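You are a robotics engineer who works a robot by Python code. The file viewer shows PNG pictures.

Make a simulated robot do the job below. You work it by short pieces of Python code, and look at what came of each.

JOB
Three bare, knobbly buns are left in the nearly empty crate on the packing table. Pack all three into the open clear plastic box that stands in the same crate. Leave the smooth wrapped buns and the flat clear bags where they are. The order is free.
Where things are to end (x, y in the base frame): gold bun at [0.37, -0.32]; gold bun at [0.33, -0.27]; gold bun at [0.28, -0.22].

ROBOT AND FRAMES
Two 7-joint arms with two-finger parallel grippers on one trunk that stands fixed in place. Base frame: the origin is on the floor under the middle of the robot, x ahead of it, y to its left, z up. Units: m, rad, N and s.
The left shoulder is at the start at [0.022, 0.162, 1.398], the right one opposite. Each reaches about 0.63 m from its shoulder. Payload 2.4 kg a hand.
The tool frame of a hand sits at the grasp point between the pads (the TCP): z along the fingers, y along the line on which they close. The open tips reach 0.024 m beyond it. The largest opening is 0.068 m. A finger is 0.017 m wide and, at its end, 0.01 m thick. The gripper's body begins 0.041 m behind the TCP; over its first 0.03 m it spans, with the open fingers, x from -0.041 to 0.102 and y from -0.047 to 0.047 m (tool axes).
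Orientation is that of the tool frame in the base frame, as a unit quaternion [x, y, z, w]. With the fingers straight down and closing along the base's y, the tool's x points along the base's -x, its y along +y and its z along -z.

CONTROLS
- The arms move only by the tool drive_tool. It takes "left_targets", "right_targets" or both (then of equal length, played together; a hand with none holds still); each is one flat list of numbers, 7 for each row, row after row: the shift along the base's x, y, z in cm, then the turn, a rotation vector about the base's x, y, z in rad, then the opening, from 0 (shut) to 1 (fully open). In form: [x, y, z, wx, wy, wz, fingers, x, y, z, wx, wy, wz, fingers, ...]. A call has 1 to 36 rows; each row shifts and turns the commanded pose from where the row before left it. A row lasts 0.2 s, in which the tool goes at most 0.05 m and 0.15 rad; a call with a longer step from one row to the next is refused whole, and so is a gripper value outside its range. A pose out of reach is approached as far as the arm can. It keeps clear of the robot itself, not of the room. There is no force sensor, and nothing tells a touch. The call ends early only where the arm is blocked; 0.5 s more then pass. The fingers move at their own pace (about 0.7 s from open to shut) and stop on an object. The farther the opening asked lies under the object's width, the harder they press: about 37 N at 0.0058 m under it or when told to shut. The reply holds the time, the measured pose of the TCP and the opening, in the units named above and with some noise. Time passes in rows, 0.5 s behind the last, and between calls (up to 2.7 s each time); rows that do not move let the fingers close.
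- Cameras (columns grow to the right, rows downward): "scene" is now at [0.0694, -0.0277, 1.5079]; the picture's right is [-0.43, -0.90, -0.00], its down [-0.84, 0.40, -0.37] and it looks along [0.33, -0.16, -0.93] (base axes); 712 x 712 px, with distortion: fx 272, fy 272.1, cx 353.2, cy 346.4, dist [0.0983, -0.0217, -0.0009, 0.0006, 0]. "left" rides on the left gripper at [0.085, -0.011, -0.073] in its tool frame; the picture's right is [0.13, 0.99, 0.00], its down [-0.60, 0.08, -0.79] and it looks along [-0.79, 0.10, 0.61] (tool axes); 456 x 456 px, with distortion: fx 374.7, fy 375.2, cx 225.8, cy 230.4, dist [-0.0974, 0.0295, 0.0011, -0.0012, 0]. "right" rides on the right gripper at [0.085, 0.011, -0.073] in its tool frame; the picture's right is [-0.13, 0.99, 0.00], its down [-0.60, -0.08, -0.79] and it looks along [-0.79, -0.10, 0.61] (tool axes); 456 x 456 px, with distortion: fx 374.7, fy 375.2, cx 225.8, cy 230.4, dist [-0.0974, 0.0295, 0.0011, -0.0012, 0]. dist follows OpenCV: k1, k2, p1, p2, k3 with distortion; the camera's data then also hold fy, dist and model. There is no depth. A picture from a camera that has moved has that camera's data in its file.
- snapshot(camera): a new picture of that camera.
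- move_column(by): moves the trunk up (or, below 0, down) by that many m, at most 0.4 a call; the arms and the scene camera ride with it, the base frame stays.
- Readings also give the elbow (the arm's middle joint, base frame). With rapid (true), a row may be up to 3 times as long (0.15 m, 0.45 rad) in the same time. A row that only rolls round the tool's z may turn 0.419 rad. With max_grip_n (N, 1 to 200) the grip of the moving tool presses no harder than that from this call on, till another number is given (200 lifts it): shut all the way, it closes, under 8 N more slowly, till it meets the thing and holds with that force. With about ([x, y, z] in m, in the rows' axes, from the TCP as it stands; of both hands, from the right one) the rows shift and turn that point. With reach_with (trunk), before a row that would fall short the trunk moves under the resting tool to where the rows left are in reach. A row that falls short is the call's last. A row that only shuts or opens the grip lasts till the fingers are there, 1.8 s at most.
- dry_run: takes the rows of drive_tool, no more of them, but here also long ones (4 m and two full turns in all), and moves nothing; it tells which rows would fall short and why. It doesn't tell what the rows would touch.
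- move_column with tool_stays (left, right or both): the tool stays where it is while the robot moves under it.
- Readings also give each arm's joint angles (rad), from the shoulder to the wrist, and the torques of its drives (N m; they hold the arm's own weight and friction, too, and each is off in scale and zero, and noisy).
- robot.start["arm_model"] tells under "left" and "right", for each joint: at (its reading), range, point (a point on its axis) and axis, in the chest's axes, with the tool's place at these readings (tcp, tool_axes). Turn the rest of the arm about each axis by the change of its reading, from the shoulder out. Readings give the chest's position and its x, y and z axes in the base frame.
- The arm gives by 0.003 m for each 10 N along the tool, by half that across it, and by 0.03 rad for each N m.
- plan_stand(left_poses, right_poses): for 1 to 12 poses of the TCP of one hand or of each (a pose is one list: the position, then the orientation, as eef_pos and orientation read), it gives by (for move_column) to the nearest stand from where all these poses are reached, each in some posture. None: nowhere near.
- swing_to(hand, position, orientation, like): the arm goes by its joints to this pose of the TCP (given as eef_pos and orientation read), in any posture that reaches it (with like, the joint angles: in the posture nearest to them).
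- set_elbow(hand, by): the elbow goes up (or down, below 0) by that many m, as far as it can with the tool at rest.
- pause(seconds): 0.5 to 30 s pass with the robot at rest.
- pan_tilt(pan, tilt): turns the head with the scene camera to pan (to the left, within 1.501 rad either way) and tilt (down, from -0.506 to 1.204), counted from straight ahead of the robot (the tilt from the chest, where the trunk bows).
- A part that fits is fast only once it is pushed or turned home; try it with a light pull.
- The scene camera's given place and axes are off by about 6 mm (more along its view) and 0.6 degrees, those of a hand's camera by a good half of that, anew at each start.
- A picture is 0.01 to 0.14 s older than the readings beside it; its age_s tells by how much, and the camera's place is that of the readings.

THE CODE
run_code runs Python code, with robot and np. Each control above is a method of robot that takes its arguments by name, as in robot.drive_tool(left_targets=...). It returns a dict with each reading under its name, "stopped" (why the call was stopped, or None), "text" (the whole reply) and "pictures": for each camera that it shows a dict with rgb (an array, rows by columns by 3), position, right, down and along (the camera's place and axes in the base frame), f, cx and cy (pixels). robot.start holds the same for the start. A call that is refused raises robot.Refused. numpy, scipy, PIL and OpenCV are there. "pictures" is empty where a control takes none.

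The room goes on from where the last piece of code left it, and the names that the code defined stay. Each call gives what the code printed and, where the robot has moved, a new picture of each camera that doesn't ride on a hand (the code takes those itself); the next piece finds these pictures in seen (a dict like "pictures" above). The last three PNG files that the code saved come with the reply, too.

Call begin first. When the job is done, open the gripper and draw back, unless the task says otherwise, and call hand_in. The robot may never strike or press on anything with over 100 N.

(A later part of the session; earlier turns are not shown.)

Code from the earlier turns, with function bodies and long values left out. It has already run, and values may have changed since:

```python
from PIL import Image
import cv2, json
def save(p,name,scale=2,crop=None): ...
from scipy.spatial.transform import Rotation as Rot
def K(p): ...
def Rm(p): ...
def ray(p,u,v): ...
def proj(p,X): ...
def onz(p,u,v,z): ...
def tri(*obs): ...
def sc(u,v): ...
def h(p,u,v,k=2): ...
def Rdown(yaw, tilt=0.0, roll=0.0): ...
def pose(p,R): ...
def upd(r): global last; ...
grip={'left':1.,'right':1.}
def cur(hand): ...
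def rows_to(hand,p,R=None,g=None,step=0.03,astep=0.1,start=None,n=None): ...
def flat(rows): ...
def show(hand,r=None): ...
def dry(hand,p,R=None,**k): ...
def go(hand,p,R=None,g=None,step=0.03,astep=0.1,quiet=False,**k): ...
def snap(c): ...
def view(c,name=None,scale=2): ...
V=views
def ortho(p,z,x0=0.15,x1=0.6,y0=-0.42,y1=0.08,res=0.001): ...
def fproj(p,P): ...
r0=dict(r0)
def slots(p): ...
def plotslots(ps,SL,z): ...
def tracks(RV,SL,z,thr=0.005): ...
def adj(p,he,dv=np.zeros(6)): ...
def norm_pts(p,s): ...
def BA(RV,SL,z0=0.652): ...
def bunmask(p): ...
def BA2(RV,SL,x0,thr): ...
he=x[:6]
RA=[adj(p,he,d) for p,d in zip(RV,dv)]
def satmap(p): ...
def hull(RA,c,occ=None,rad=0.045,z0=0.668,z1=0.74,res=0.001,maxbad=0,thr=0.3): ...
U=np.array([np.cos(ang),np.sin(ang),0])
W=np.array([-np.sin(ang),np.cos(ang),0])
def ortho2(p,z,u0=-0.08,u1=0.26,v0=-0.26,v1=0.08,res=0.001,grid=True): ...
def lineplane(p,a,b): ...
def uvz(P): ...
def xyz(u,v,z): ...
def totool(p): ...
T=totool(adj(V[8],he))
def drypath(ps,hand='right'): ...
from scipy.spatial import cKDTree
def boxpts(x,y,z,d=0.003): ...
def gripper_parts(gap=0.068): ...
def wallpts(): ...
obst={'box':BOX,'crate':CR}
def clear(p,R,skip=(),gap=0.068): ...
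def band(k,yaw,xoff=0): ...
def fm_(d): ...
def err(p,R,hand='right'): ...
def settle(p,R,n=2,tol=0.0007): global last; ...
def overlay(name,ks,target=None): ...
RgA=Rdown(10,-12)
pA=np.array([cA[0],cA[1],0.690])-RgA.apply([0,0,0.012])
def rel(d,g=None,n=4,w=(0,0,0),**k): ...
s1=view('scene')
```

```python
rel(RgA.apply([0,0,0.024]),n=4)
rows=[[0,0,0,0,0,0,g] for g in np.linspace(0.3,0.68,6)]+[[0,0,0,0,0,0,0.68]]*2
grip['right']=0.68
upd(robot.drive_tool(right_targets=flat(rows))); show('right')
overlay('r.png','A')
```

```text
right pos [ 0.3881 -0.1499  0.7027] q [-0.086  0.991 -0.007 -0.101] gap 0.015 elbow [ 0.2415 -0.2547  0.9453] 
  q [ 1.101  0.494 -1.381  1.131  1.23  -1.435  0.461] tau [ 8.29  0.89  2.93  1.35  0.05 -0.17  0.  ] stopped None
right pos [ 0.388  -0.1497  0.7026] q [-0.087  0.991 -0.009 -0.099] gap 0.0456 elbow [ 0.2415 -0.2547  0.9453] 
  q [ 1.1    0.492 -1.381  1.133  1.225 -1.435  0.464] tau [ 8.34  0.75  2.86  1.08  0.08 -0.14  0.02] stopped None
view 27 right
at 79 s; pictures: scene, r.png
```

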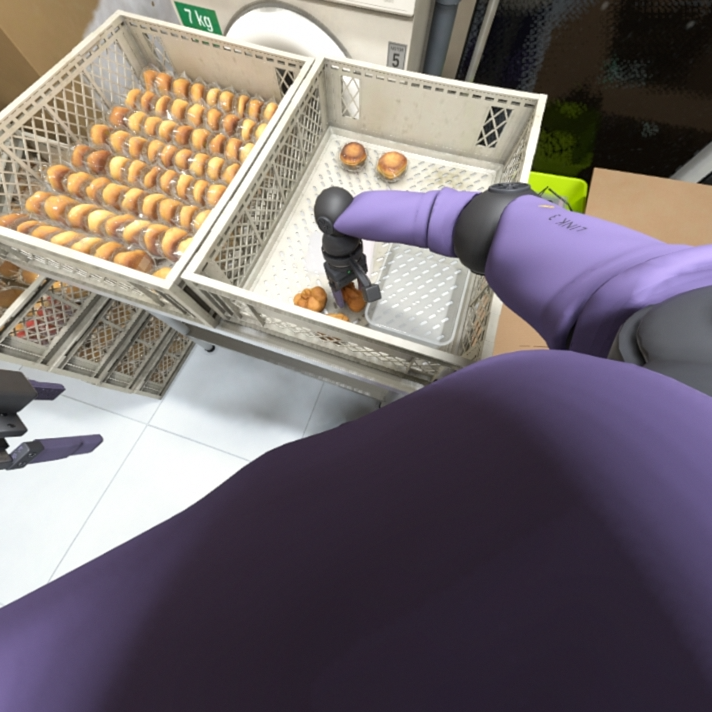

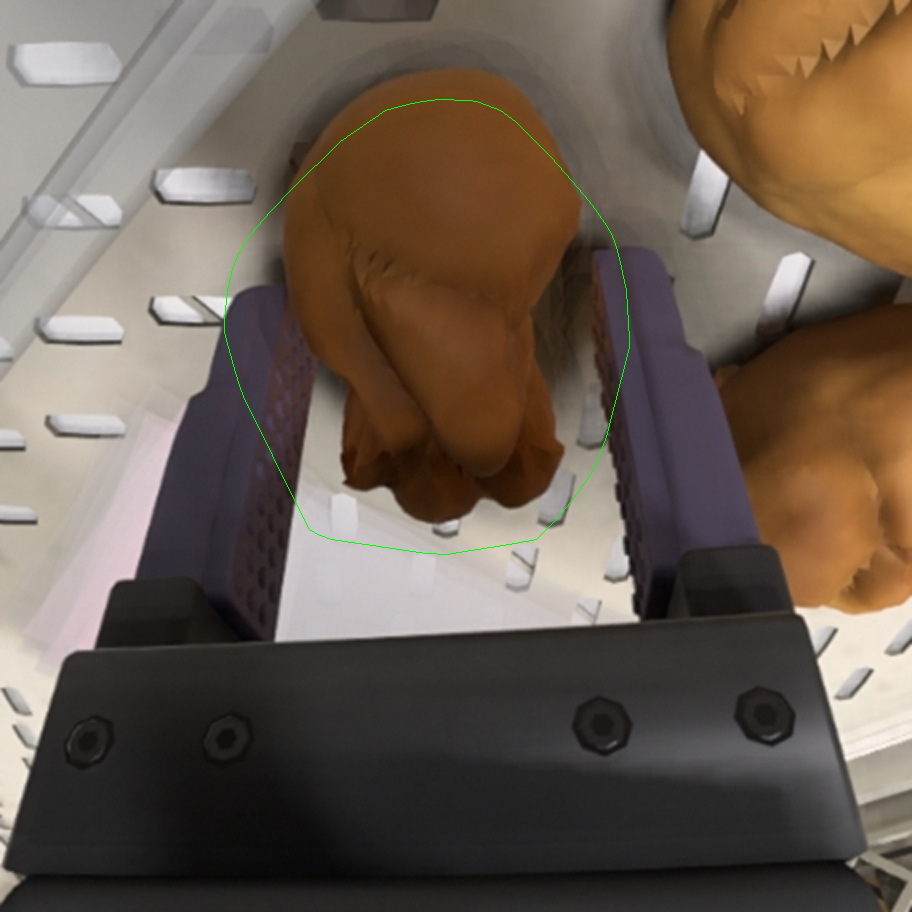

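```python
rel([0,0,0],g=1,n=3)
ims=[]
for t in (2,10,30):
    last=robot.pause(seconds=t); overlay('r.png','A'); ims.append(np.array(Image.open('r.png'))[0:640,130:780])
Image.fromarray(np.hstack(ims)).resize((1462,480)).save('m.png')
```

```text
right pos [ 0.3881 -0.1494  0.7028] q [-0.087  0.991 -0.009 -0.1  ] gap 0.0678 elbow [ 0.2368 -0.2531  0.9443] 
  q [ 1.101  0.49  -1.382  1.131  1.225 -1.436  0.464] tau [ 8.23  0.97  2.85  1.2   0.06 -0.14  0.  ] stopped None
view 28 right
view 29 right
view 30 right
at 122 s; pictures: scene, r.png, m.png
```

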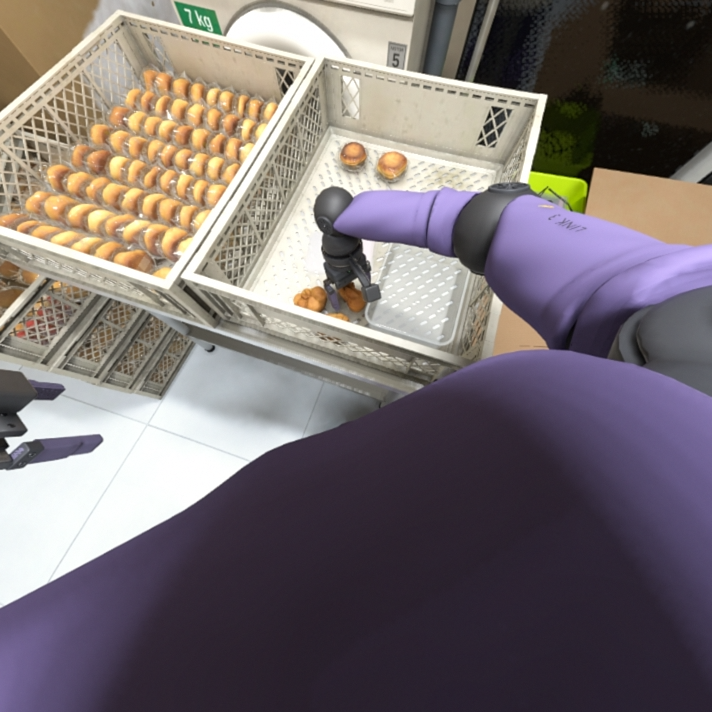

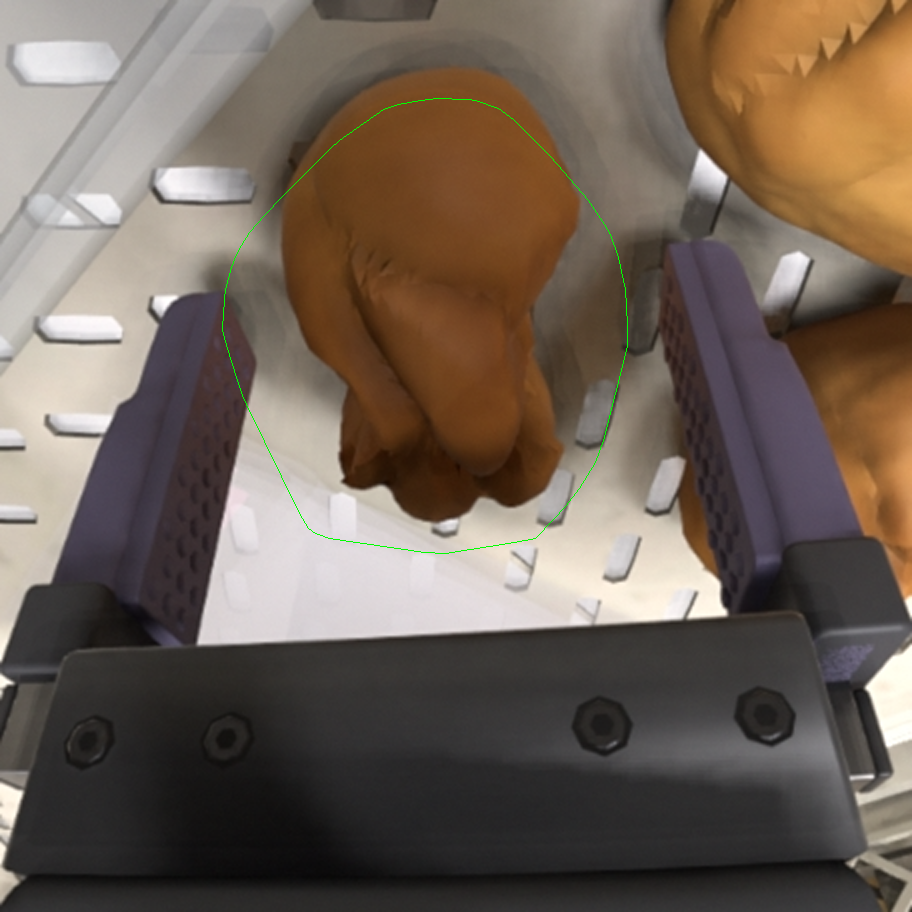

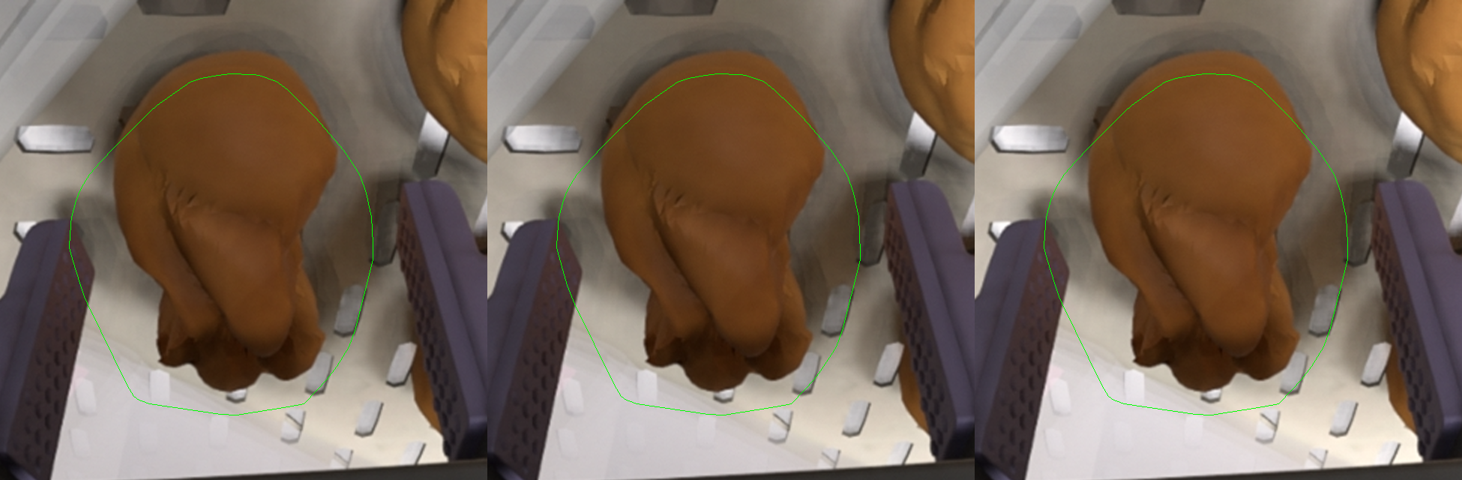

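```python
def setgap(mm,n=4,hold=3,f=None):
    g0=grip['right']; g=mm/68.1
    rows=[[0,0,0,0,0,0,x] for x in np.linspace(g0,g,n+1)[1:]]+[[0,0,0,0,0,0,g]]*hold
    grip['right']=g
    k={} if f is None else {'max_grip_n':f}
    upd(robot.drive_tool(right_targets=flat(rows),**k)); print('gap',last['right_finger_gap'],last['stopped'])
def crop(): 
    return cv2.resize(np.asarray(snap('right')['rgb']).astype(np.uint8),None,fx=1.5,fy=1.5,interpolation=cv2.INTER_CUBIC)[0:490,100:570]
ims=[]
setgap(36,f=2.5,hold=6); ims.append(crop())
setgap(31,n=1,hold=5); ims.append(crop())
setgap(26,n=1,hold=5); ims.append(crop())
Image.fromarray(np.hstack(ims)).save('m.png')
```

```text
gap 0.0343 None
gap 0.0314 None
gap 0.026 None
at 129 s; pictures: scene, m.png
```

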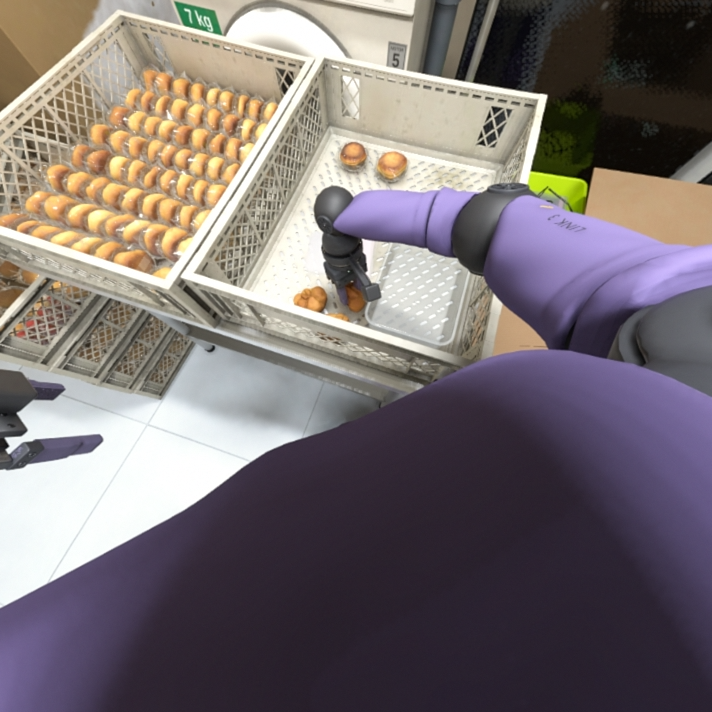

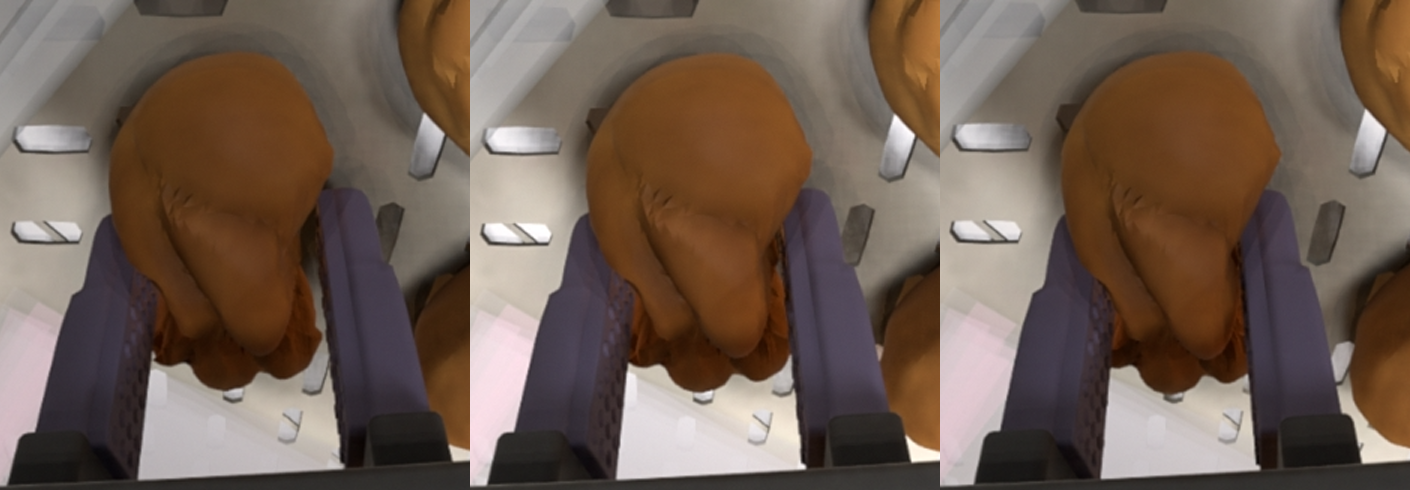

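```python
ims=[crop()]
rel(RgA.apply([0,0,-0.015]),n=6); ims.append(crop())
last=robot.pause(seconds=1.5); ims.append(crop())
Image.fromarray(np.hstack(ims)).save('m.png')
```

```text
right pos [ 0.3912 -0.1503  0.7172] q [-0.085  0.991 -0.006 -0.102] gap 0.026 elbow [ 0.2405 -0.255   0.9496] 
  q [ 1.122  0.506 -1.363  1.164  1.237 -1.478  0.471] tau [ 8.78  0.34  3.02  0.87  0.13 -0.19 -0.03] stopped None
at 132 s; pictures: scene, m.png
```

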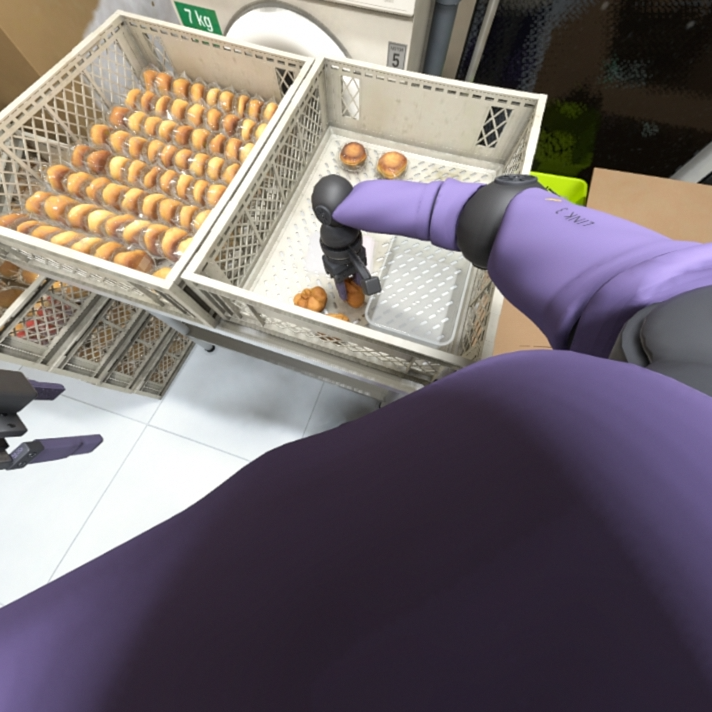

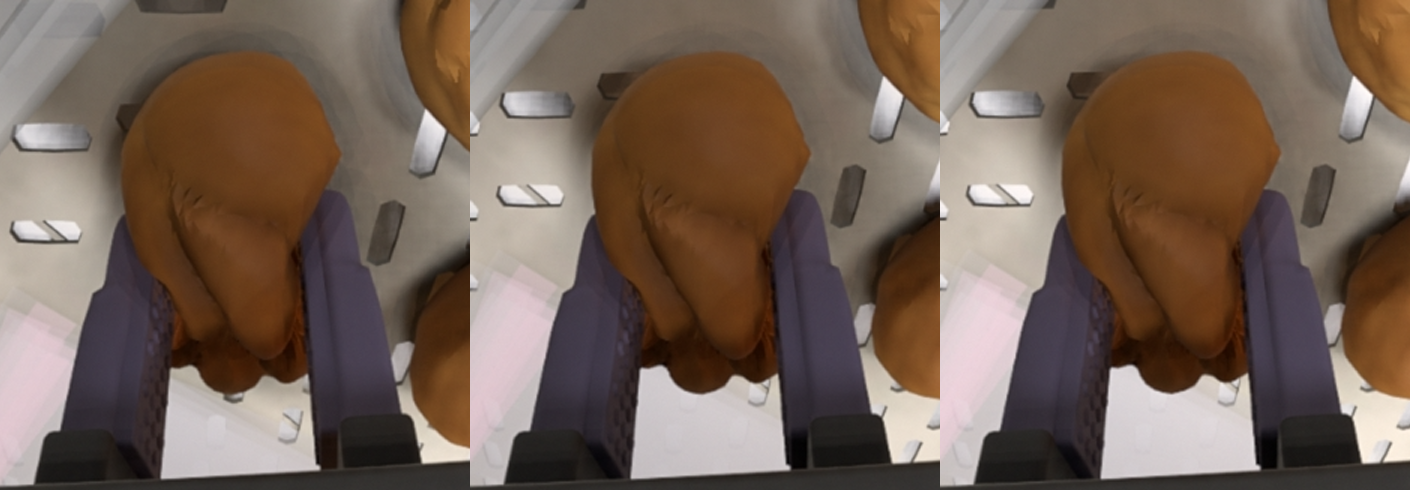

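```python
ims=[ortho2(p,0.814,u0=-0.06,u1=0.3,v0=-0.30,v1=-0.18,res=0.0006) for p in (RA[0],adj(r0,he),RA[12],RA[9])]
Image.fromarray(np.hstack(ims)).save('o.png')
def gripper_parts(gap=0.068):
    g=gap/2; by=max(0.041,g+0.013)
    th=np.linspace(0,2*np.pi,40); cyl=np.array([[0.04*np.cos(t),0.04*np.sin(t),z] for t in th for z in np.arange(-0.2,-0.1,0.005)])
    return {'fing':np.vstack([boxpts((-.0085,.0085),(s*g,s*(g+.01))[::s],(0.005,0.024),0.002) for s in (1,-1)]+[boxpts((-.01,.01),(s*g,s*(g+.013))[::s],(-0.05,0.005),0.002) for s in (1,-1)]),
     'body':np.vstack([boxpts((-.022,.022),(-by,by),(-.11,-.041)),boxpts((-.041,-.02),(-.04,.04),(-.1,-.045))]),
     'cam':np.vstack([boxpts((.066,.104),(-.008,.03),(-.1,-.055)),boxpts((.03,.08),(0,.02),(-.12,-.08))]),'wrist':cyl}
t1=xyz(0.184,-0.14,0); print(t1)
for yaw in (-100,-80,-60,-44,-20,0,10,30):
  for tilt in (-12,0):
    R=Rdown(yaw,tilt); p=t1+[0,0,0.693]-R.apply([0.002,0,0.012])
    print(yaw,tilt,p,fm_(clear(p,R,skip='ABC',gap=0.048)))
```

```text
[ 0.3711 -0.3155  0.    ]
-100 -12 [ 0.3703 -0.3199  0.7043] {'fing-box': 6.8, 'fing-floor': 9.1, 'body-box': 0.9, 'body-crate': 13.5}
-100 0 [ 0.3708 -0.3175  0.705 ] {'fing-box': 7.9, 'fing-floor': 11.0, 'body-box': 6.5, 'cam-box': 18.0}
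-80 -12 [ 0.3719 -0.3199  0.7043] {'fing-box': 10.7, 'fing-floor': 9.1, 'body-box': 0.4, 'body-crate': 19.3}
-80 0 [ 0.3715 -0.3175  0.705 ] {'fing-box': 13.8, 'fing-floor': 11.0, 'body-box': 8.0, 'cam-box': 18.1}
-60 -12 [ 0.3733 -0.3194  0.7043] {'fing-box': 18.9, 'fing-floor': 9.1, 'body-box': 0.6}
-60 0 [ 0.3721 -0.3173  0.705 ] {'fing-floor': 11.0, 'body-box': 8.0}
-44 -12 [ 0.3743 -0.3186  0.7043] {'fing-floor': 9.1, 'body-box': 1.6}
-44 0 [ 0.3725 -0.3169  0.705 ] {'fing-floor': 11.0, 'body-box': 12.4}
-20 -12 [ 0.3753 -0.317   0.7043] {'fing-box': 15.1, 'fing-floor': 9.1, 'body-box': 0.4}
-20 0 [ 0.373  -0.3162  0.705 ] {'fing-box': 19.1, 'fing-floor': 11.0, 'body-box': 8.0}
0 -12 [ 0.3756 -0.3155  0.7043] {'fing-box': 8.7, 'fing-floor': 9.1, 'body-box': 0.7}
0 0 [ 0.3731 -0.3155  0.705 ] {'fing-box': 10.9, 'fing-floor': 11.0, 'body-box': 7.9, 'cam-box': 18.1, 'cam-crate': 13.4}
10 -12 [ 0.3755 -0.3148  0.7043] {'fing-box': 7.2, 'fing-floor': 9.1, 'body-box': 0.3, 'cam-crate': 16.0}
10 0 [ 0.3731 -0.3152  0.705 ] {'fing-box': 8.3, 'fing-floor': 11.0, 'body-box': 6.6, 'cam-box': 18.0, 'cam-crate': 2.8}
30 -12 [ 0.375  -0.3133  0.7043] {'fing-box': 5.7, 'fing-floor': 9.1, 'body-box': 1.3, 'cam-crate': 5.7}
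30 0 [ 0.3728 -0.3145  0.705 ] {'fing-box': 6.4, 'fing-floor': 11.0, 'body-box': 7.6, 'cam-box': 18.0, 'cam-crate': 0.2}
at 132 s; pictures: o.png
```

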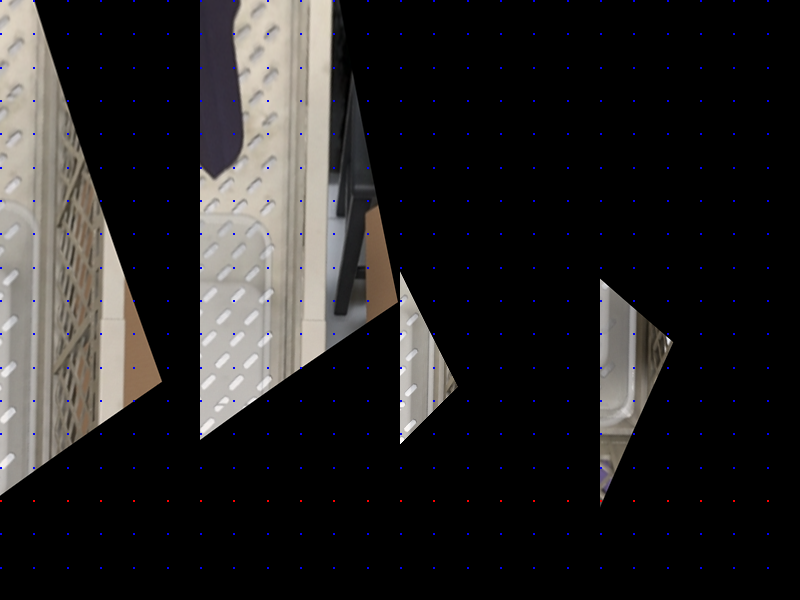

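```python
obst['crate']=cKDTree(np.array([xyz(-0.033+0.015*v,v,z) for v in np.arange(-0.25,0.22,0.003) for z in np.arange(0.67,0.816,0.003)]+[xyz(u,v,z) for v in (-0.24,0.2) for u in np.arange(-0.033,0.4,0.004) for z in np.arange(0.67,0.816,0.004)]))
Rp=Rdown(-10,-3); pp=np.array([0.373,-0.3165,0.708]); print(fm_(clear(pp,Rp,skip='ABC',gap=0.048)))
go('right',cur('right')[0]+[0.012,0.002,0.085],RgA,step=0.012)
ims=[crop()]
go('right',pp+[0,0,0.092],Rp,step=0.015); ims.append(crop())
go('right',pp+[0,0,0.03],Rp,step=0.012); ims.append(crop())
Image.fromarray(np.hstack(ims)).save('m.png')
s1=view('scene'); save(s1,'s.png',4,(270,150,520,400))
```

```text
{'fing-box': 14.7, 'fing-floor': 13.6, 'body-box': 8.8}
right pos [ 0.4038 -0.1476  0.8019] q [-0.087  0.991 -0.011 -0.103] gap 0.026 elbow [ 0.2538 -0.2679  0.9827] 
  q [ 1.272  0.562 -1.285  1.325  1.318 -1.709  0.55 ] tau [ 8.58  1.04  3.46  1.34  0.08 -0.14  0.  ] stopped None
right pos [ 0.371  -0.3151  0.7991] q [ 0.087  0.996  0.002 -0.027] gap 0.026 elbow [ 0.1629 -0.3656  1.0064] 
  q [ 1.127  1.114 -1.185  1.487  1.363 -1.464  0.515] tau [ 6.92  2.79  3.74  0.54 -0.01 -0.07  0.02] stopped None
right pos [ 0.374  -0.3179  0.7385] q [ 0.087  0.996  0.002 -0.029] gap 0.026 elbow [ 0.1713 -0.3492  0.9796] 
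  q [ 1.016  1.014 -1.215  1.314  1.312 -1.306  0.449] tau [ 6.82  3.9   3.66  1.04  0.02 -0.11  0.01] stopped None
view 31 scene
at 139 s; pictures: scene, m.png, s.png
```

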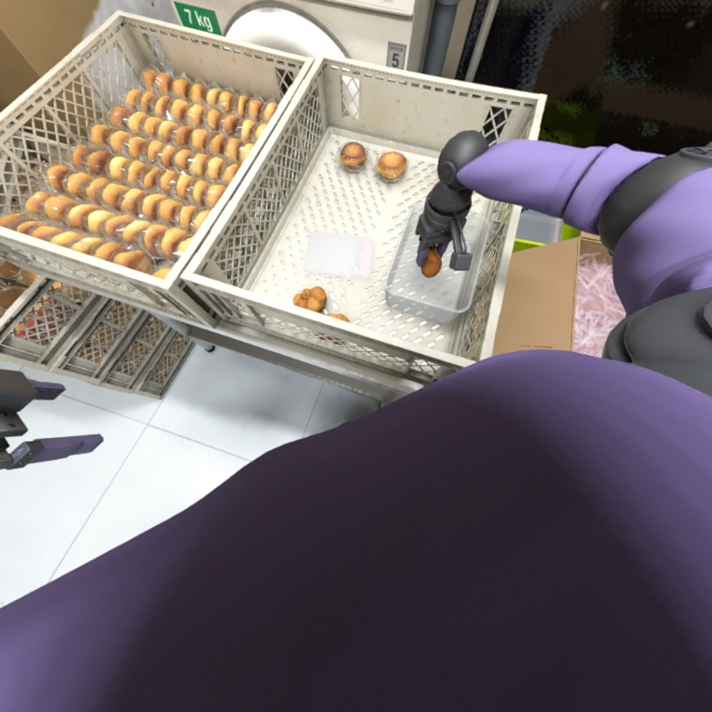

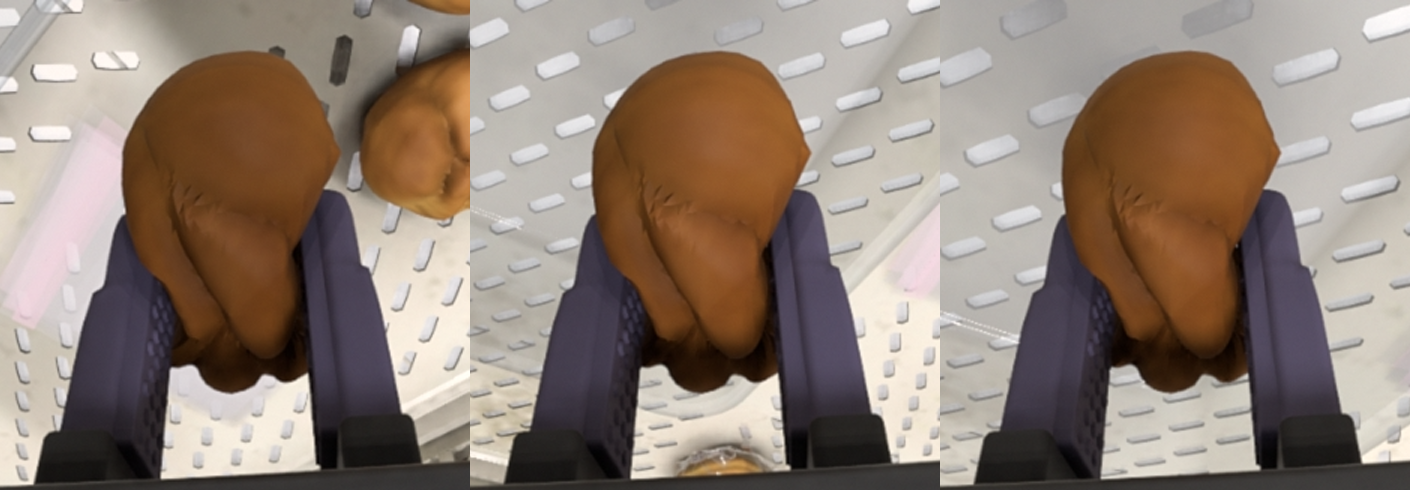

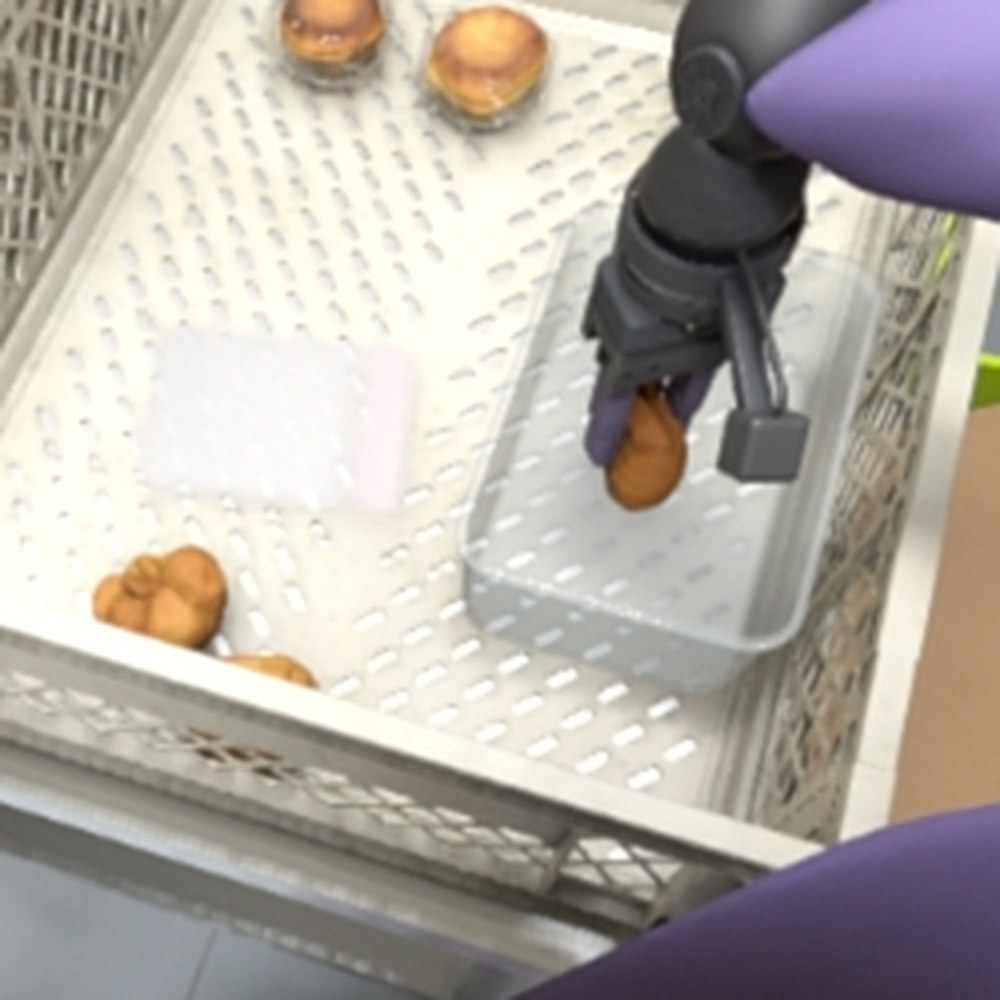

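```python
def rr(uc,vc,hu,hv,r,z,yaw=0):
    out=[]
    for t in np.linspace(0,2*np.pi,81)[:-1]+0.01:
        a=np.sign(np.cos(t))*(hu-r)+r*np.cos(t); b=np.sign(np.sin(t))*(hv-r)+r*np.sin(t)
        c,s=np.cos(yaw),np.sin(yaw)
        out.append(xyz(uc+c*a-s*b,vc+s*a+c*b,z))
    return np.array(out)
def drawbox(p,k,crop=None,uc=0.119,vc=-0.136,yaw=0,dz=0):
    im=cv2.resize(np.asarray(p['rgb']).astype(np.uint8),None,fx=k,fy=k,interpolation=cv2.INTER_CUBIC)
    for P,c in ((rr(uc,vc,0.117,0.081,0.028,0.741+dz,yaw),(255,0,0)),(rr(uc,vc,0.1065,0.071,0.018,0.671+dz,yaw),(0,0,255))):
        P=np.vstack([np.linspace(a,b,6) for a,b in zip(P,np.roll(P,-1,0))])
        for u,v in (fproj(p,P)+.5)*k-.5:
            if 0<u<im.shape[1] and 0<v<im.shape[0]: cv2.circle(im,(int(u),int(v)),1,c,-1)
    if crop: im=im[crop[1]*k:crop[3]*k,crop[0]*k:crop[2]*k]
    return im
s2=view('scene'); rr_=view('right')
Image.fromarray(np.hstack([drawbox(V[24],4,(340,180,520,380)),drawbox(s2,4,(340,180,520,380))])).save('s.png')
Image.fromarray(drawbox(adj(rr_,he),2)).save('r.png')
print(V[24]['position'],s2['position'])
```

```text
view 32 scene
view 33 right
[ 0.11   -0.0242  1.1785] [ 0.1101 -0.0255  1.1763]
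at 139 s; pictures: s.png, r.png
```

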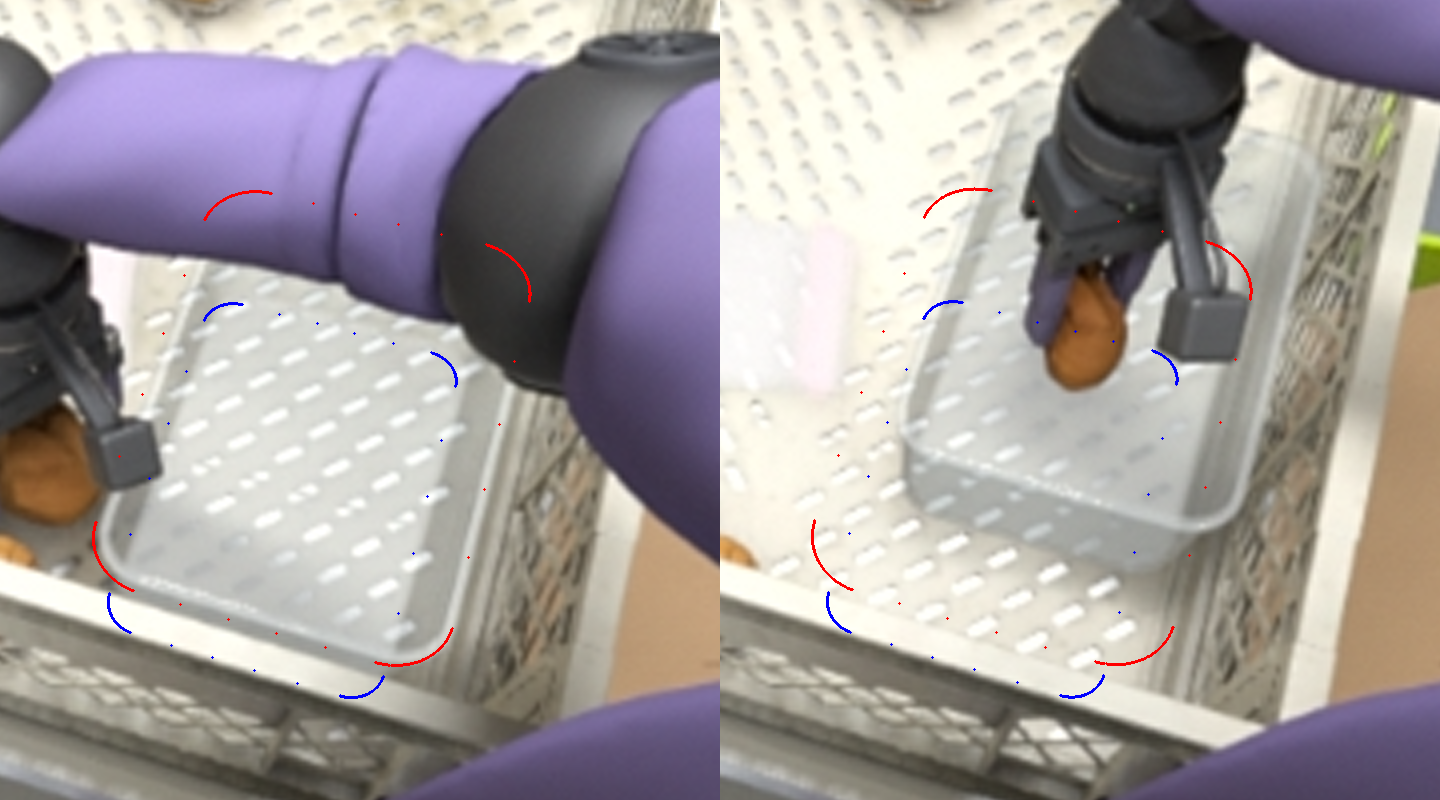

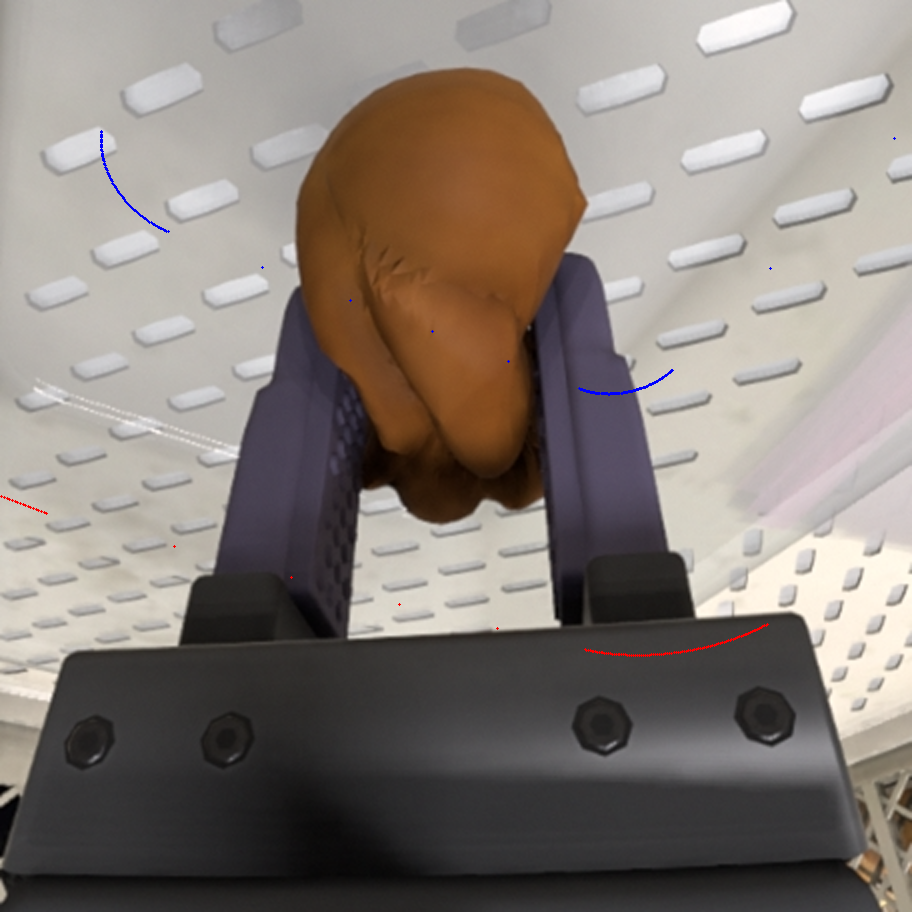

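```python
m=np.array(Image.open('m.png'))
def fakeview(pos,q,img=None):
    R=Rot.from_quat(q); p=dict(T); p['position']=np.array(pos)+R.apply(T['position'])
    for k in ('right','down','along'): p[k]=R.apply(T[k])
    if img is not None:
        full=np.zeros((684,684,3),np.uint8); full[0:490,100:570]=img; p['rgb']=cv2.resize(full,(456,456),interpolation=cv2.INTER_AREA)
    return p
f1=fakeview([0.4038,-0.1476,0.8019],[-0.087,0.991,-0.011,-0.103],m[:,:470]); f2=fakeview([0.371,-0.3151,0.7991],[0.087,0.996,0.002,-0.027],m[:,470:940])
qn=adj(rr_,he)
print('now far floor edge',uvz(onz(*h(qn,35,385),0.672)),uvz(onz(*h(qn,240,455),0.672)))
print('crop2 far floor edge',uvz(onz(f2,(100+2)/1.5,210/1.5,0.672)),uvz(onz(f2,(100+52)/1.5,225/1.5,0.672)))
def enh(im):
    im=im.astype(float); return np.clip((im-150)*2.6,0,255).astype(np.uint8)
Image.fromarray(np.hstack([drawbox(f1,2)[:660,130:760],drawbox(f2,2)[:660,130:760]])).save('o.png')
Image.fromarray(np.hstack([ortho2(f2,0.741,u0=0.05,u1=0.4,v0=-0.3,v1=0.0,res=0.0006),ortho2(s2,0.741,u0=0.05,u1=0.4,v0=-0.3,v1=0.0,res=0.0006)])).save('o2.png')
```

```text
now far floor edge [ 0.2884 -0.2145  0.672 ] [ 0.2916 -0.1569  0.672 ]
crop2 far floor edge [ 0.2939 -0.204   0.672 ] [ 0.2924 -0.1816  0.672 ]
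at 139 s; pictures: o.png, o2.png
```

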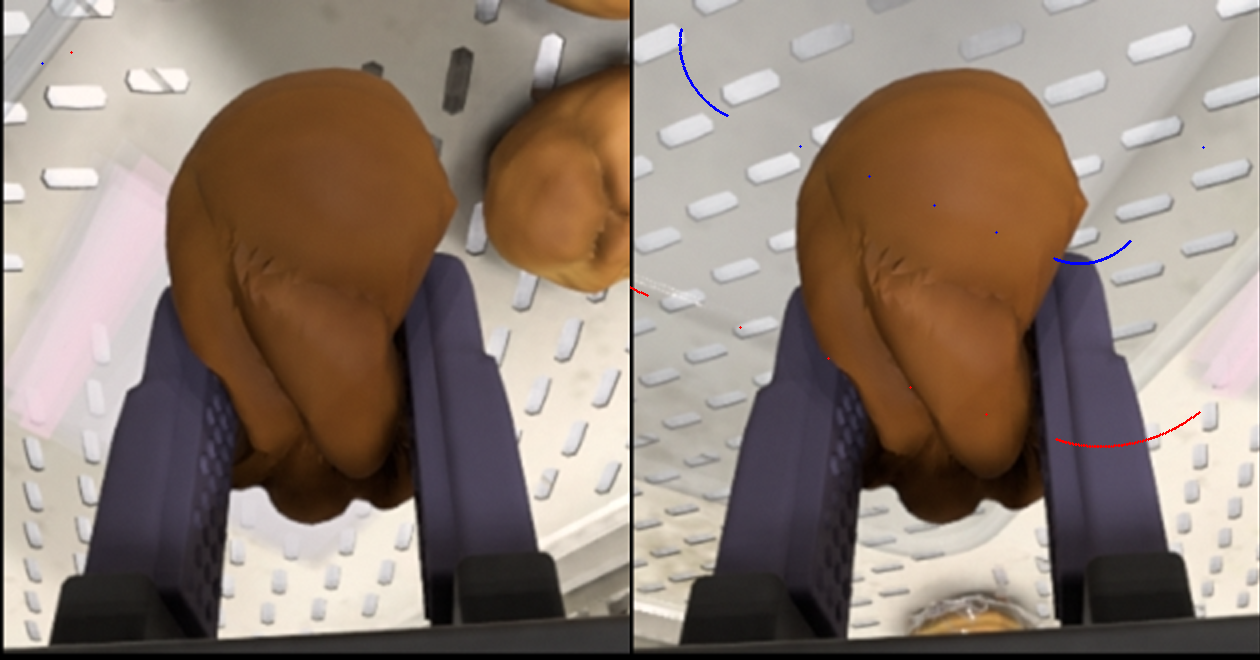

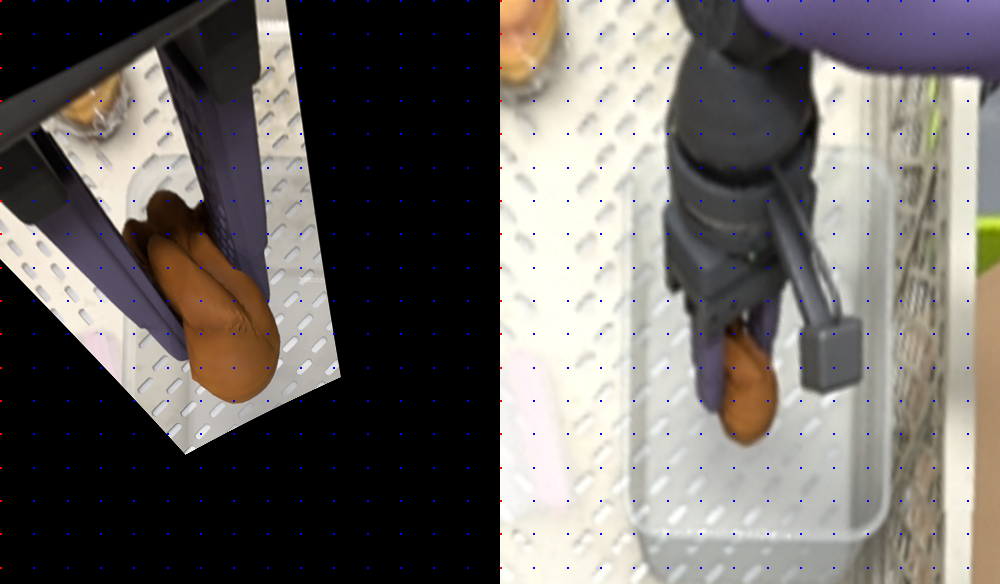

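```python
last=robot.pause(seconds=2)
s3=view('scene')
ub,vb=0.189,-0.156
Image.fromarray(np.hstack([drawbox(s2,4,(340,180,520,380),ub,vb),drawbox(s3,4,(340,180,520,380),ub,vb)])).save('s.png')
Image.fromarray(drawbox(adj(view('right'),he),2,None,ub,vb)).save('r.png')
pp=xyz(ub+0.059,vb+0.002,0.708)+[0.003,-0.0005,0]; print(pp)
drypath([(pp+[0,0,0.03],Rp),(pp,Rp)])
```

```text
view 34 scene
view 35 right
[ 0.4104 -0.3706  0.708 ]
2 every row is in reach
at 141 s; pictures: scene, s.png, r.png
```

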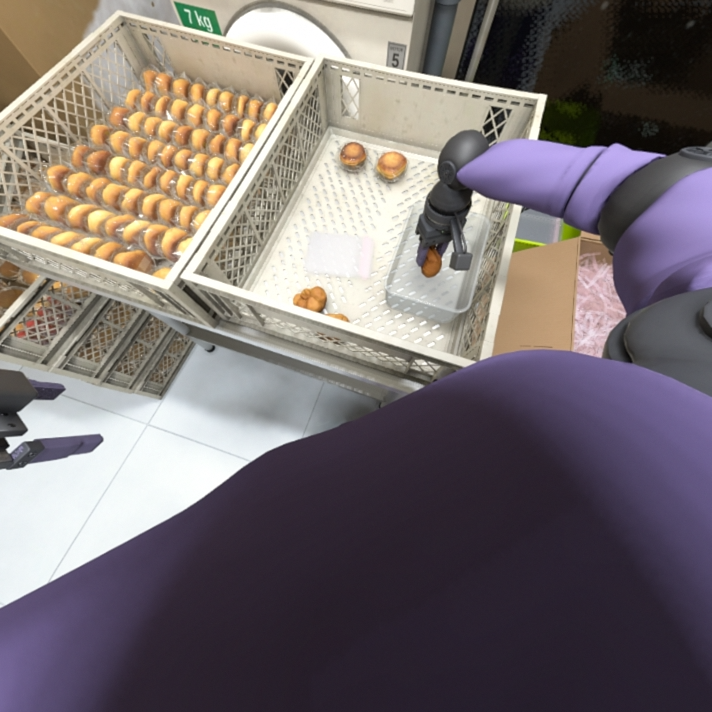

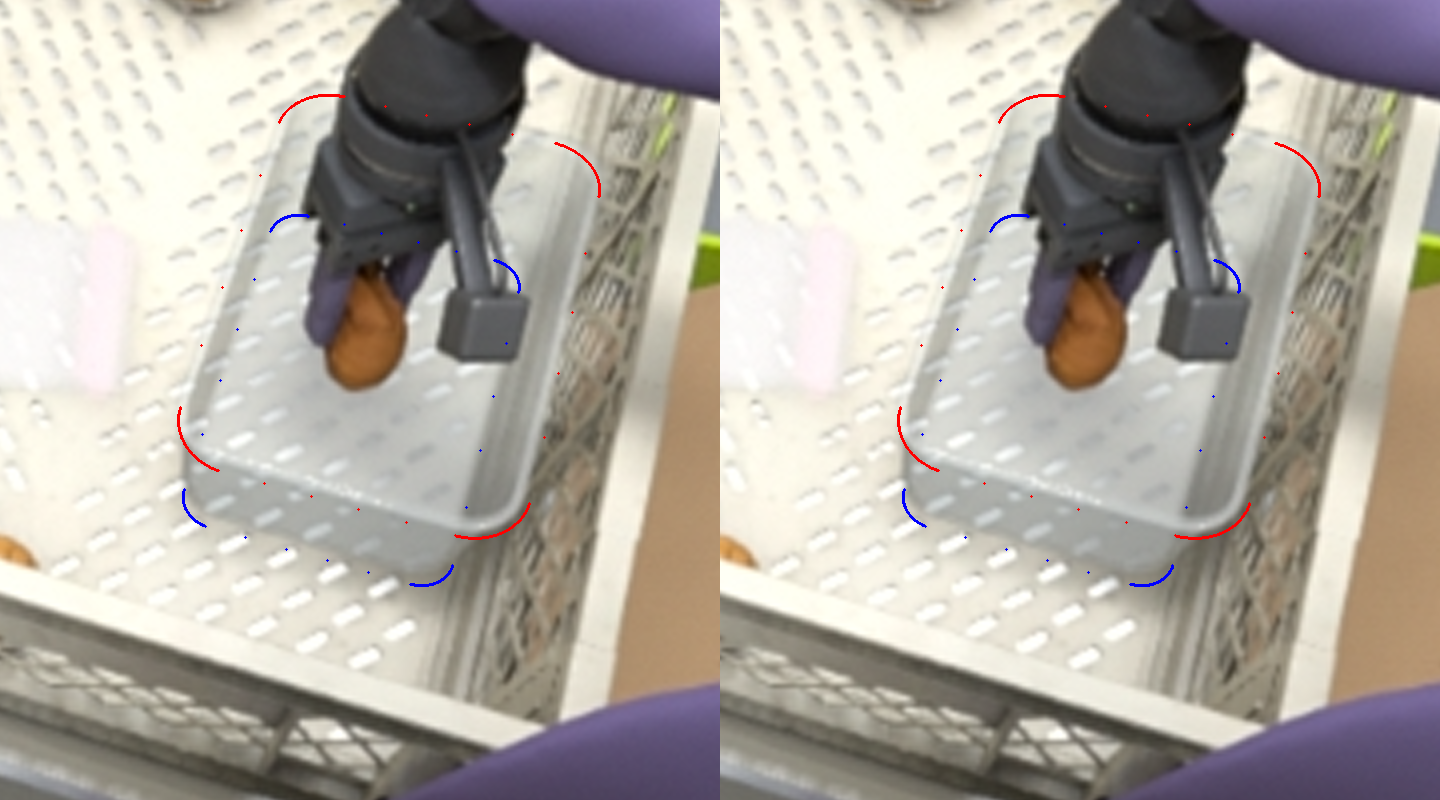

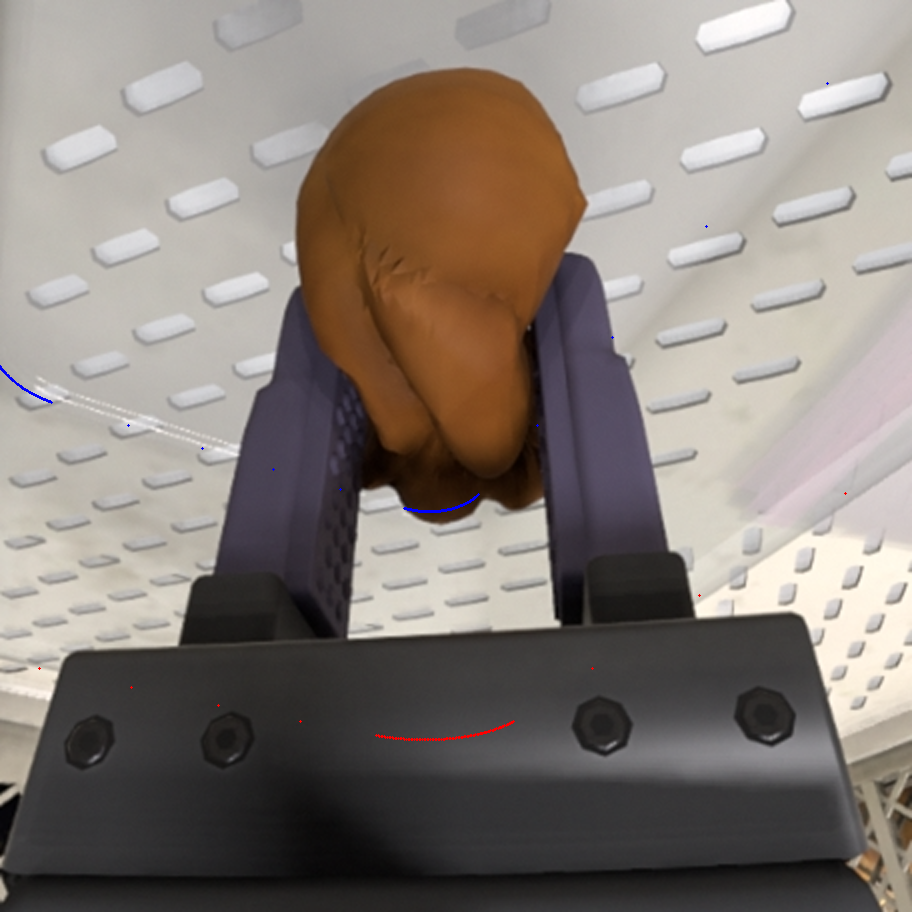

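```python
W0=wallpts()
def setbox(ub,vb): obst['box']=cKDTree(W0+(ub-0.119)*U+(vb+0.136)*W)
setbox(ub,vb)
Rp=Rdown(-15,-3)
print(fm_(clear(pp,Rp,skip='ABC',gap=0.048)))
go('right',pp+[0,0,0.028],Rp,step=0.012); ims=[crop()]
go('right',pp+[0,0,0.008],Rp,step=0.006); ims.append(crop())
go('right',pp,Rp,step=0.003); ims.append(crop())
Image.fromarray(np.hstack(ims)).save('m.png')
Image.fromarray(drawbox(view('scene'),4,(340,180,520,380),ub,vb)).save('s.png')
```

```text
{'fing-floor': 13.6, 'body-box': 8.8}
right pos [ 0.411  -0.3721  0.7376] q [ 0.129  0.991  0.004 -0.024] gap 0.026 elbow [ 0.2106 -0.3149  0.9761] 
  q [ 1.133  0.798 -1.168  0.684  1.346 -1.307  0.103] tau [7.85 3.11 2.39 0.31 0.08 0.03 0.01] stopped None
right pos [ 0.4124 -0.3705  0.7145] q [ 0.129  0.991  0.004 -0.024] gap 0.026 elbow [ 0.2263 -0.2935  0.9704] 
  q [ 1.129  0.684 -1.157  0.466  1.346 -1.246 -0.009] tau [ 7.81  3.23  1.56  0.71 -0.05 -0.04  0.06] stopped None
right pos [ 0.4104 -0.3712  0.7077] q [ 0.133  0.991  0.004 -0.03 ] gap 0.026 elbow [ 0.2376 -0.2787  0.9655] 
  q [ 1.166  0.607 -1.243  0.293  1.429 -1.218 -0.089] tau [ 7.72  3.01  1.35  0.21 -0.06 -0.07 -0.04] stopped None
view 36 scene
at 146 s; pictures: scene, m.png, s.png
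```

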